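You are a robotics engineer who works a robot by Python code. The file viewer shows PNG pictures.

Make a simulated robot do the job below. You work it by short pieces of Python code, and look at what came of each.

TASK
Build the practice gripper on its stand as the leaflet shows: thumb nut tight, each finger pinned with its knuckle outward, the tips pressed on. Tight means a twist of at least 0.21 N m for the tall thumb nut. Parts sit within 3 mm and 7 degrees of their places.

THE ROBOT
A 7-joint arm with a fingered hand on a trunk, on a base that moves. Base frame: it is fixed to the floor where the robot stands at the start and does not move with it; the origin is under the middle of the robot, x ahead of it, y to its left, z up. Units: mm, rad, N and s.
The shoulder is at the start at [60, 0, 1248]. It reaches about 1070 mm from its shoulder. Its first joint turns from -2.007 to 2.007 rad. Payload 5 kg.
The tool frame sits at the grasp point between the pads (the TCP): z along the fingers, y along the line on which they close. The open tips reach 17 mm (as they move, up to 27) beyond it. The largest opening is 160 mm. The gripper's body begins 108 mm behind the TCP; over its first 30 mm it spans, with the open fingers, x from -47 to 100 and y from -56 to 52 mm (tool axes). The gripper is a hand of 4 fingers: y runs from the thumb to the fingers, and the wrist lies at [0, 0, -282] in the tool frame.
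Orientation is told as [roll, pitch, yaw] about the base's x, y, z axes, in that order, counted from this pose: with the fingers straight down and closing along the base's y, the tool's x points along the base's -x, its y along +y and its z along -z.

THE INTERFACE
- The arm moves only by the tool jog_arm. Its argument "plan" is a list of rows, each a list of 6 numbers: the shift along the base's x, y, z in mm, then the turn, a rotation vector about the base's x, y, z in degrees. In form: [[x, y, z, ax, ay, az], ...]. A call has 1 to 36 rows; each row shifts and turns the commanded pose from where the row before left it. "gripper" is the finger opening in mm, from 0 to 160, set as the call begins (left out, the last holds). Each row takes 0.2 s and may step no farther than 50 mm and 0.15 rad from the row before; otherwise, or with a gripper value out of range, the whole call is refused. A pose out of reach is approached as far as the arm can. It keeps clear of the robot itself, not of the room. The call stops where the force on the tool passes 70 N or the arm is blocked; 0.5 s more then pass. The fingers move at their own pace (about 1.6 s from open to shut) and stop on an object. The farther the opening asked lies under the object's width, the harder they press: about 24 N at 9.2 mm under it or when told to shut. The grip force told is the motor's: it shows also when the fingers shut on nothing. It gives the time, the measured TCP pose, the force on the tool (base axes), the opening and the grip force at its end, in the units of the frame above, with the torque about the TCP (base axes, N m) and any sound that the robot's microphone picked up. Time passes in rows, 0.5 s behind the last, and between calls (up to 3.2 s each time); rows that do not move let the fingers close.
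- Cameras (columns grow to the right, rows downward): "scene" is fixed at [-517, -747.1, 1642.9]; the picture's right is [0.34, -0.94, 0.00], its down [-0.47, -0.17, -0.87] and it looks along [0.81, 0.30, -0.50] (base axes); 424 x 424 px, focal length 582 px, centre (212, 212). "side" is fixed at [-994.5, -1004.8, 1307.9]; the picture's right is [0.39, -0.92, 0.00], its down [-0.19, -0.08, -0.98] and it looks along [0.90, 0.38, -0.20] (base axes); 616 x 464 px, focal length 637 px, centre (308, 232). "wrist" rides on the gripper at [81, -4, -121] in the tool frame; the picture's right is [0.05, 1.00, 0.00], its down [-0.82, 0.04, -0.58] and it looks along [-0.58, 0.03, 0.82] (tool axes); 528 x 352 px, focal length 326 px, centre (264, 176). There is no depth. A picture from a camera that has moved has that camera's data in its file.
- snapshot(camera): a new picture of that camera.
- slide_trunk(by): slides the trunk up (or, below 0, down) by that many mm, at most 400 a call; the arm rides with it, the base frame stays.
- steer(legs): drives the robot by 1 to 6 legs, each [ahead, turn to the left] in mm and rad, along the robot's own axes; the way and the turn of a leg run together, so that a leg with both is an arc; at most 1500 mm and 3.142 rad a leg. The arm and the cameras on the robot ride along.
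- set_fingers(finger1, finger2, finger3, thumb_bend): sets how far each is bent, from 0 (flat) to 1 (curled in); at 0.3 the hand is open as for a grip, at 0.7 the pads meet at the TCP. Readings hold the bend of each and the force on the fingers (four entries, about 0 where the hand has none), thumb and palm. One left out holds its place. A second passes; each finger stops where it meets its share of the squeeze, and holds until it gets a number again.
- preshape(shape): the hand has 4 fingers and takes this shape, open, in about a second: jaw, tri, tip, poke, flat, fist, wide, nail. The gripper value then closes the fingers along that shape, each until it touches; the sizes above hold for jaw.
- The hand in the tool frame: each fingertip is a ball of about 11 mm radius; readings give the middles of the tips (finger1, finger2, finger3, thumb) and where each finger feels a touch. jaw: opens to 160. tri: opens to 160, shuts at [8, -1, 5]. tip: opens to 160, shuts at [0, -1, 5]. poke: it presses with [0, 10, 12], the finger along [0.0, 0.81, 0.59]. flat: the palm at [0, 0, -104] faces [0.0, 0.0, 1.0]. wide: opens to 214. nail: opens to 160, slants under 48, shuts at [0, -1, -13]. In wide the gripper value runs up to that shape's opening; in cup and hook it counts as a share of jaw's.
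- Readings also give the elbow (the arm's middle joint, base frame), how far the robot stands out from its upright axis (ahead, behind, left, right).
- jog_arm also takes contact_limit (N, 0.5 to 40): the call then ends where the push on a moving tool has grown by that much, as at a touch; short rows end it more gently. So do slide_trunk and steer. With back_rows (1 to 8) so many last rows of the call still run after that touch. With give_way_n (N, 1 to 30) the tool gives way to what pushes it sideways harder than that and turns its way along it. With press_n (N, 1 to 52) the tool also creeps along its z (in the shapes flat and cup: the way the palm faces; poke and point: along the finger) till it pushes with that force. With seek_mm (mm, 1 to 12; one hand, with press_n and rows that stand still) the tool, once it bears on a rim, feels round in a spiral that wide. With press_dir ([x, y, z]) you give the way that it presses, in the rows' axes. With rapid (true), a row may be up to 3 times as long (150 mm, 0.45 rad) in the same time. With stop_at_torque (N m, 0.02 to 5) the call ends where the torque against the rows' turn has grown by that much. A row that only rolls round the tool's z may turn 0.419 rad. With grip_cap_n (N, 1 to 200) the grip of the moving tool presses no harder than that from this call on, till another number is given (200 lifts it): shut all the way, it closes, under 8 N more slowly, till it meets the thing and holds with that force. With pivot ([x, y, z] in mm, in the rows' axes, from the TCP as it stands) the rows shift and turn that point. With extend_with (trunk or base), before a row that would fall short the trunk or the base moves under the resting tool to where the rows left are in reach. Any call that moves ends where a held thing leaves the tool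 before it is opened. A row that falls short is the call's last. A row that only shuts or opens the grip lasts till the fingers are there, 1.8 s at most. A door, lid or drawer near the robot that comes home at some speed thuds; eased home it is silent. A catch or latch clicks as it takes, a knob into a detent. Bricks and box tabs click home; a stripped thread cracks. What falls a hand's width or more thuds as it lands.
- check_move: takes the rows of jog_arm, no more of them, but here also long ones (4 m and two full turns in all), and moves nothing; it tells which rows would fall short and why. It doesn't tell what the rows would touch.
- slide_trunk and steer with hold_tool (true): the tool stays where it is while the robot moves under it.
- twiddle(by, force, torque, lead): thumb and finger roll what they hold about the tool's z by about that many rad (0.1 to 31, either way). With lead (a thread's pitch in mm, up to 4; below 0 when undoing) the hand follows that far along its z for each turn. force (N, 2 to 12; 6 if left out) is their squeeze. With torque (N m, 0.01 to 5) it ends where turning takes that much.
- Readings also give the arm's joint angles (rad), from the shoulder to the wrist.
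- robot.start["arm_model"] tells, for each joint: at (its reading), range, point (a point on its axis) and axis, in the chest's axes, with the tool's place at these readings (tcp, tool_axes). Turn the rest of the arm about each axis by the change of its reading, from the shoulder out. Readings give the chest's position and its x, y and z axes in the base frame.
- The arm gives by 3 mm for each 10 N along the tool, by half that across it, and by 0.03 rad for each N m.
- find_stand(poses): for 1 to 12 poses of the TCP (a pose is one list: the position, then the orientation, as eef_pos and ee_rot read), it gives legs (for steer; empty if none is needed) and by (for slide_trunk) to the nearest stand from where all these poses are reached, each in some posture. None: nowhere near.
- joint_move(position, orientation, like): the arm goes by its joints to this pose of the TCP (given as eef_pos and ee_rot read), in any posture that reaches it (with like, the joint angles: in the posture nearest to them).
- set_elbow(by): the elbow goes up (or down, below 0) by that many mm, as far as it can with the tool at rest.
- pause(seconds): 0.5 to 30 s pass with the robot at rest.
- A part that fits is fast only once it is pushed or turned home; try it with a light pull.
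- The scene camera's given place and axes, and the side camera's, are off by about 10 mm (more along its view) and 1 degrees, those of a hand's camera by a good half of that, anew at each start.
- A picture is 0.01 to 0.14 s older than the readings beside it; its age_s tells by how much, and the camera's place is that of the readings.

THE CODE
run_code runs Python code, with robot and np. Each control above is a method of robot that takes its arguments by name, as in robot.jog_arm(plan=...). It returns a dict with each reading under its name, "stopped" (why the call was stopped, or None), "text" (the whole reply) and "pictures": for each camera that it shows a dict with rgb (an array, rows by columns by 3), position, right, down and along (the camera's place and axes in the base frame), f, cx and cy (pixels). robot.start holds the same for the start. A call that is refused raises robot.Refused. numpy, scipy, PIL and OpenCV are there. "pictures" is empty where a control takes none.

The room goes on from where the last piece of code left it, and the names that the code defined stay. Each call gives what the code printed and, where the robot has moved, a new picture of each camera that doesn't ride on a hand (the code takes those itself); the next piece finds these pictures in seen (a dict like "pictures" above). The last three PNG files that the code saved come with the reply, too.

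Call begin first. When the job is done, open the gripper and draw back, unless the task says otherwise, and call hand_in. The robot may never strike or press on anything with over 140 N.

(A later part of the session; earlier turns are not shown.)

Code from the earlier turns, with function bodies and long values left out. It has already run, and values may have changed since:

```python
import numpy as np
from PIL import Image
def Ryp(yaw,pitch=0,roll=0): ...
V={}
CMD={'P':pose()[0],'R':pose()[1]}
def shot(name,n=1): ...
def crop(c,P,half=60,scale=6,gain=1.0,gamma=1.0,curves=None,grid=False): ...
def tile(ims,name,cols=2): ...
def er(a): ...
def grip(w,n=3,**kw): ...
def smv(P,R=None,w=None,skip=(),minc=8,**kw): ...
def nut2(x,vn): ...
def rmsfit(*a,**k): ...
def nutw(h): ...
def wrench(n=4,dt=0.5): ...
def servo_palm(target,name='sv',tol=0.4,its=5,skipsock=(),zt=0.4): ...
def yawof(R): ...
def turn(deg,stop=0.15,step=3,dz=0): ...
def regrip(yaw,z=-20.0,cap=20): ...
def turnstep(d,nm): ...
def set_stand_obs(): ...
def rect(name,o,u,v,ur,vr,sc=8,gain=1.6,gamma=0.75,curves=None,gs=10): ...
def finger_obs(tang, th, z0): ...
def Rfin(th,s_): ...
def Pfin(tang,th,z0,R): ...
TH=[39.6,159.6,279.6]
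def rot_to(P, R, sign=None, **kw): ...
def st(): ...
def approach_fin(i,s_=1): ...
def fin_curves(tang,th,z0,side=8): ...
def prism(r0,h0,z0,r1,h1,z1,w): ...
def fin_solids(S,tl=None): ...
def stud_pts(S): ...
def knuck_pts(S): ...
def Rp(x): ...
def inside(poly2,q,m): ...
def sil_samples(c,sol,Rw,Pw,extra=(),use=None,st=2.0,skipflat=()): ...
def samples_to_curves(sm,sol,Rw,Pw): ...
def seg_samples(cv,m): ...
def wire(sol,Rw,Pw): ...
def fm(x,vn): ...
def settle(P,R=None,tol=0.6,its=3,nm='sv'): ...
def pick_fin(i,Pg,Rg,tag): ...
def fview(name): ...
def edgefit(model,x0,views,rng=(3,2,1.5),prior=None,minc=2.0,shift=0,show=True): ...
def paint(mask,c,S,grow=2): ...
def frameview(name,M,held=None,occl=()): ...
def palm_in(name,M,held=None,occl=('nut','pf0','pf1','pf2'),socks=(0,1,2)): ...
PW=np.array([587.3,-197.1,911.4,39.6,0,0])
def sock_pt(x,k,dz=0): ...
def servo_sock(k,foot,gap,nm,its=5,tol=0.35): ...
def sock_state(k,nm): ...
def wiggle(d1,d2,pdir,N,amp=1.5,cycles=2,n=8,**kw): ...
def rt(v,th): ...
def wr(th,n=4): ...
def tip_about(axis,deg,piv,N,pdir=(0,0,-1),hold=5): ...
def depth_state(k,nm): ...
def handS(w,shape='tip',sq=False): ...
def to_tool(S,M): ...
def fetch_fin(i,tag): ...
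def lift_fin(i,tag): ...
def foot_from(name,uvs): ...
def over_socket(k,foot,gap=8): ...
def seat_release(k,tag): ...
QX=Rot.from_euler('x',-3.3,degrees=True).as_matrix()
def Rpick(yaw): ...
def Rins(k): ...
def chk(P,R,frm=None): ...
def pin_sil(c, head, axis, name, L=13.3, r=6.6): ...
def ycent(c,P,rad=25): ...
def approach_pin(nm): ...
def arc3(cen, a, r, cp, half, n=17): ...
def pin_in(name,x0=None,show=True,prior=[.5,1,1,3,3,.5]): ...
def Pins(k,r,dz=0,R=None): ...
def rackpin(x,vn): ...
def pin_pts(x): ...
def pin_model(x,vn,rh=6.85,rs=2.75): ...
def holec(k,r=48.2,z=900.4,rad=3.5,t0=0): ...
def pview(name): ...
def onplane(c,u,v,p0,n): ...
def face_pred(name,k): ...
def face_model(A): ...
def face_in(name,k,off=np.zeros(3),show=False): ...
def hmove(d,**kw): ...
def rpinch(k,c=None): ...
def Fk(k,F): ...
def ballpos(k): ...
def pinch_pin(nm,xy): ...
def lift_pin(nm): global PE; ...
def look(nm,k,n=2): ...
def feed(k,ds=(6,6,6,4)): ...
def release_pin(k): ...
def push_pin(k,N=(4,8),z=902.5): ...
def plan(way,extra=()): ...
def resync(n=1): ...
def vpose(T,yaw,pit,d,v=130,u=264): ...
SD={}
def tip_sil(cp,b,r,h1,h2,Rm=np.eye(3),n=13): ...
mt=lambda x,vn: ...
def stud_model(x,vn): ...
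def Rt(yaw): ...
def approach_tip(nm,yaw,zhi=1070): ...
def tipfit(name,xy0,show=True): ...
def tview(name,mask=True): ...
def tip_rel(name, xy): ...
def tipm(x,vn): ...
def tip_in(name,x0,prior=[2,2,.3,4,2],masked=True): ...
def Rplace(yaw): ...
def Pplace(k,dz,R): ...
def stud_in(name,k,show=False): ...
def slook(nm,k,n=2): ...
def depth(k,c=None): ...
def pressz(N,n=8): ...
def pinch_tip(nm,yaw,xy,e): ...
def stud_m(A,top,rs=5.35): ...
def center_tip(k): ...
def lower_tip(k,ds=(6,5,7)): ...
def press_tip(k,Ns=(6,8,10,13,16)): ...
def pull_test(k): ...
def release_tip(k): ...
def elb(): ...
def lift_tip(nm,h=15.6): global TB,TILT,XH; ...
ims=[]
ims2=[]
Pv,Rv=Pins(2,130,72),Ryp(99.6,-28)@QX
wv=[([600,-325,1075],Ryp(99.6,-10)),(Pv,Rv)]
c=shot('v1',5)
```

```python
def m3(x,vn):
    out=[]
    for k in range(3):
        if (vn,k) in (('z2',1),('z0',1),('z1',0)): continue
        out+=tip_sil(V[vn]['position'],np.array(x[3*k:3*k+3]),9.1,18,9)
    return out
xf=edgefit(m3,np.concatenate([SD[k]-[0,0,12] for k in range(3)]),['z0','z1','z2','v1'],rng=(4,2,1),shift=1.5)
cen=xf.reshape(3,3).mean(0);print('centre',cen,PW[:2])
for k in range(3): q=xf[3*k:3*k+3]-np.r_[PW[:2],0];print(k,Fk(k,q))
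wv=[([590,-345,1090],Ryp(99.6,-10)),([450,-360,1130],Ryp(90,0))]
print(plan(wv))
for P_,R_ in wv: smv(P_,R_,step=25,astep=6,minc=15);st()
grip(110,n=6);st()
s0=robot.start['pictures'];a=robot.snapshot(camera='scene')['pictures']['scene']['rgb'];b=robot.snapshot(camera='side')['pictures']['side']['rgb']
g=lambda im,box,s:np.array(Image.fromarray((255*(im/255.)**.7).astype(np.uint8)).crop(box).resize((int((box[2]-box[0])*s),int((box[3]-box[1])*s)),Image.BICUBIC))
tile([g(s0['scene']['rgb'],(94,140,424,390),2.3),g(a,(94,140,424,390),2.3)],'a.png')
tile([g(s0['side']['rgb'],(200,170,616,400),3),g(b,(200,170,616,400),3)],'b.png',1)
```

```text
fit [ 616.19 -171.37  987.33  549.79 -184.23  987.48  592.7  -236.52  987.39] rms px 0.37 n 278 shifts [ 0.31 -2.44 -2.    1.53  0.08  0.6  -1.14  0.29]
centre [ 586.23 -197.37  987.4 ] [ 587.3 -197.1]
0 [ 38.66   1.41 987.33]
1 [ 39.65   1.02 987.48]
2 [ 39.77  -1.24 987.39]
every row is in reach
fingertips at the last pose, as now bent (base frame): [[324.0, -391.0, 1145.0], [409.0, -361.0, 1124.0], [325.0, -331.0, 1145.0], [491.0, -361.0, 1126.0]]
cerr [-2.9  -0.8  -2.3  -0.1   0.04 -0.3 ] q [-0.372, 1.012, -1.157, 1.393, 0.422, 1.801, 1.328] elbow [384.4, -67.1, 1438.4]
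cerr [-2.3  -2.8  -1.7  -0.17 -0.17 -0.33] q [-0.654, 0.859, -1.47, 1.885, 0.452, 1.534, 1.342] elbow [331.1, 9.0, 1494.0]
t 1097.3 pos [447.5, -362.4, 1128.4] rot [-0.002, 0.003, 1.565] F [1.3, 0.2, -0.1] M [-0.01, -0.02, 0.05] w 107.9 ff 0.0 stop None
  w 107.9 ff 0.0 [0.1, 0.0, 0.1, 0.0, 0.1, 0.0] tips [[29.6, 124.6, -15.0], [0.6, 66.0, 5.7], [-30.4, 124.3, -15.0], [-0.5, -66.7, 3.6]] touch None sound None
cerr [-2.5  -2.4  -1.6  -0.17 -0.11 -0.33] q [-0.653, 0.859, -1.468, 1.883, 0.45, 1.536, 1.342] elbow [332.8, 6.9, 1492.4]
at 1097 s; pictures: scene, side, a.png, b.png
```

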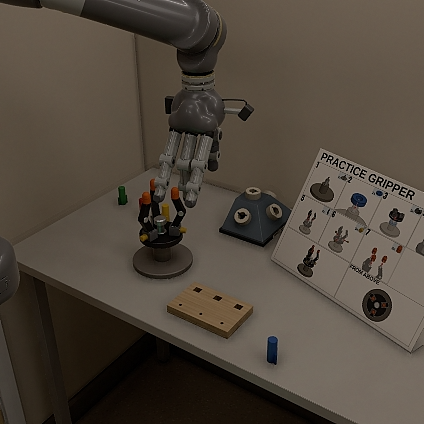

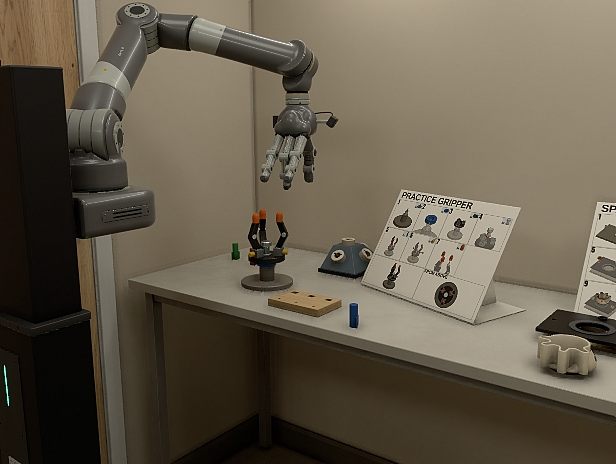

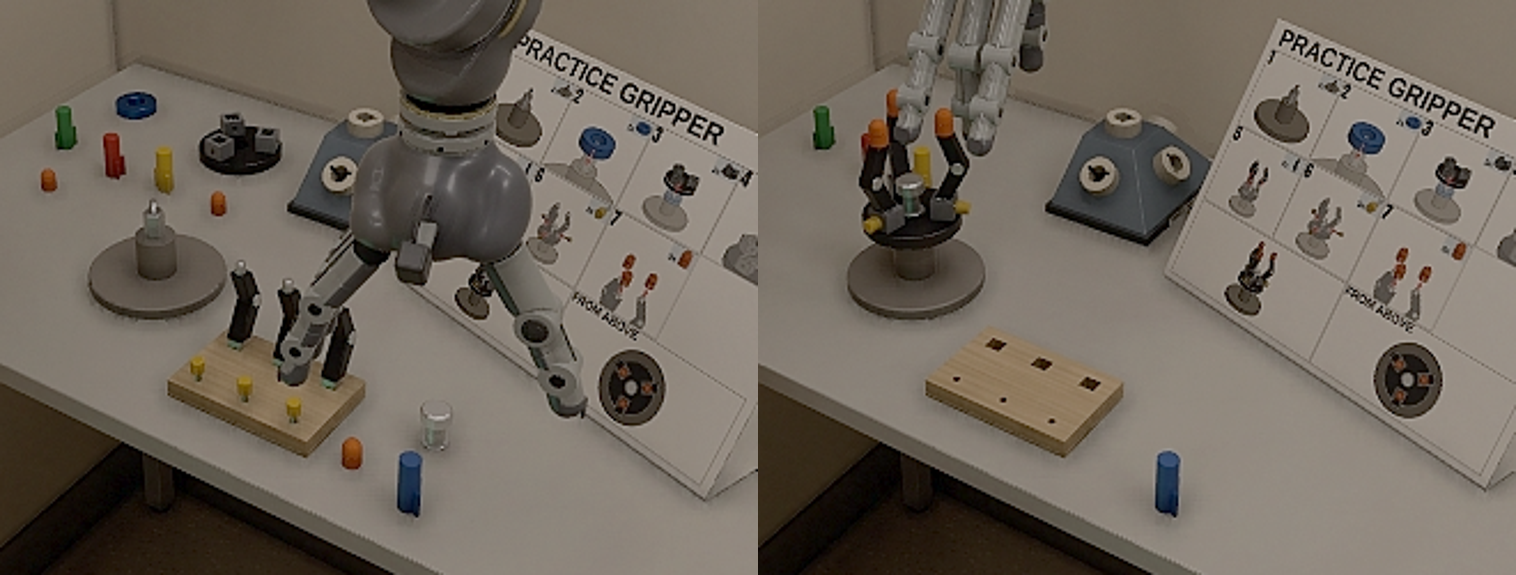

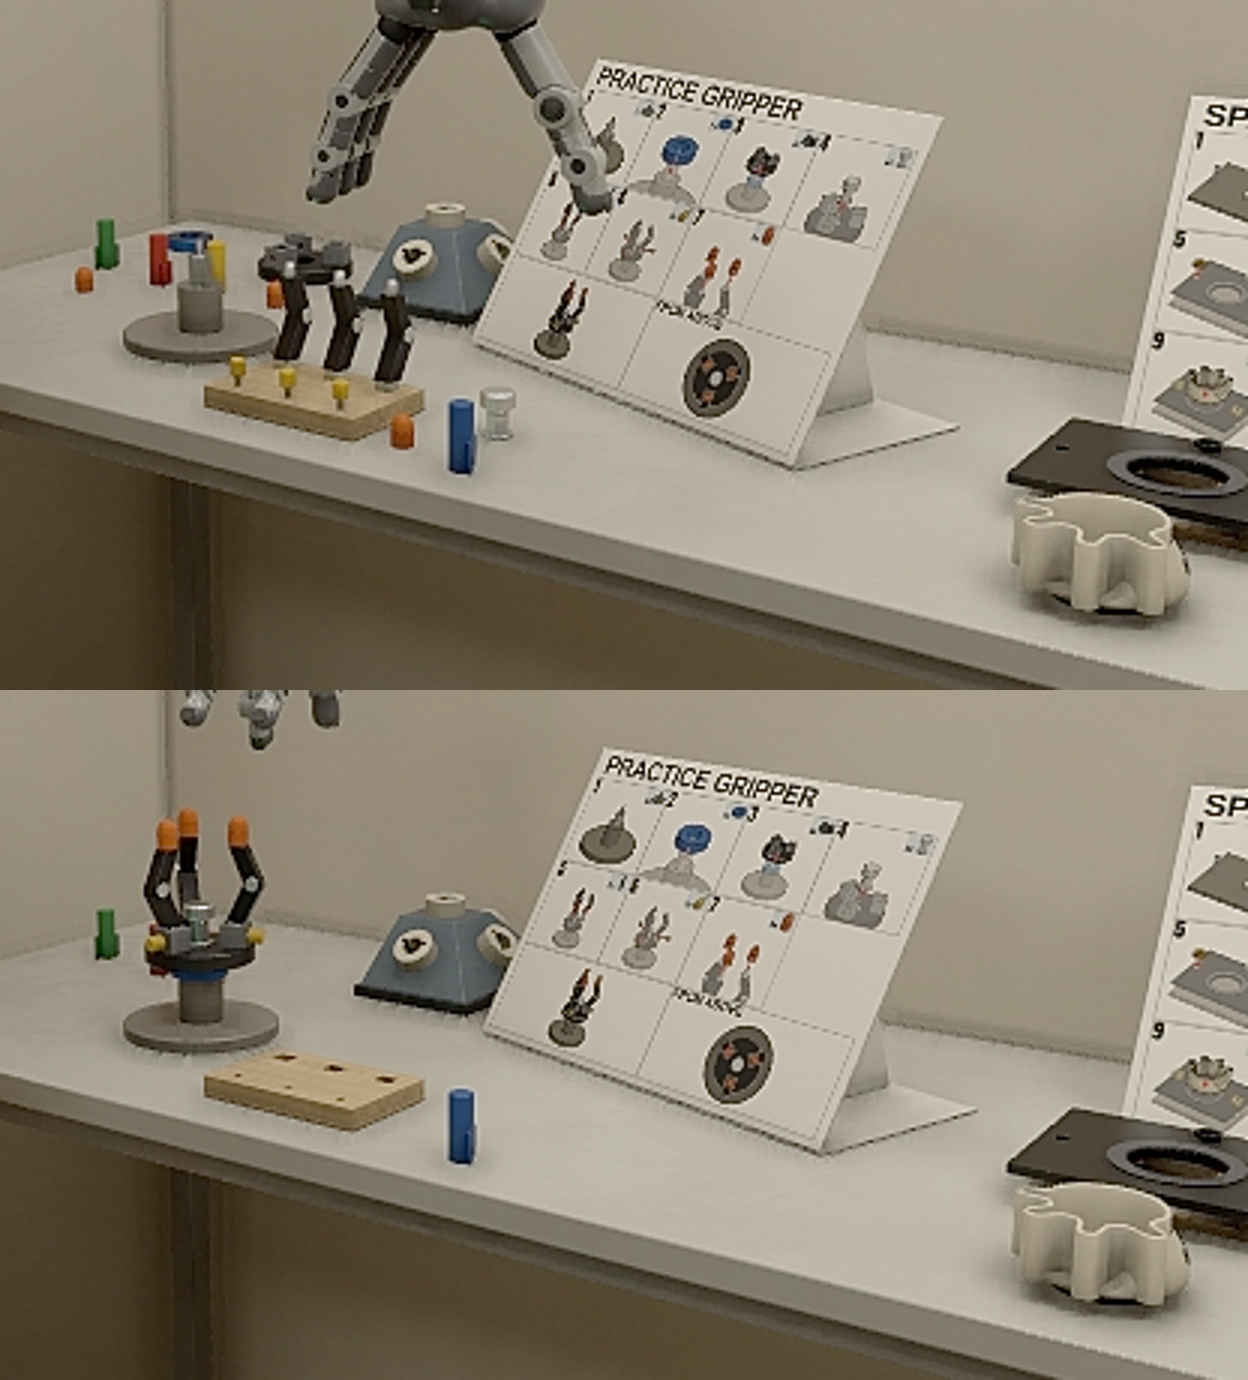

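Request:
hand_in()

```text
Handed in.
```

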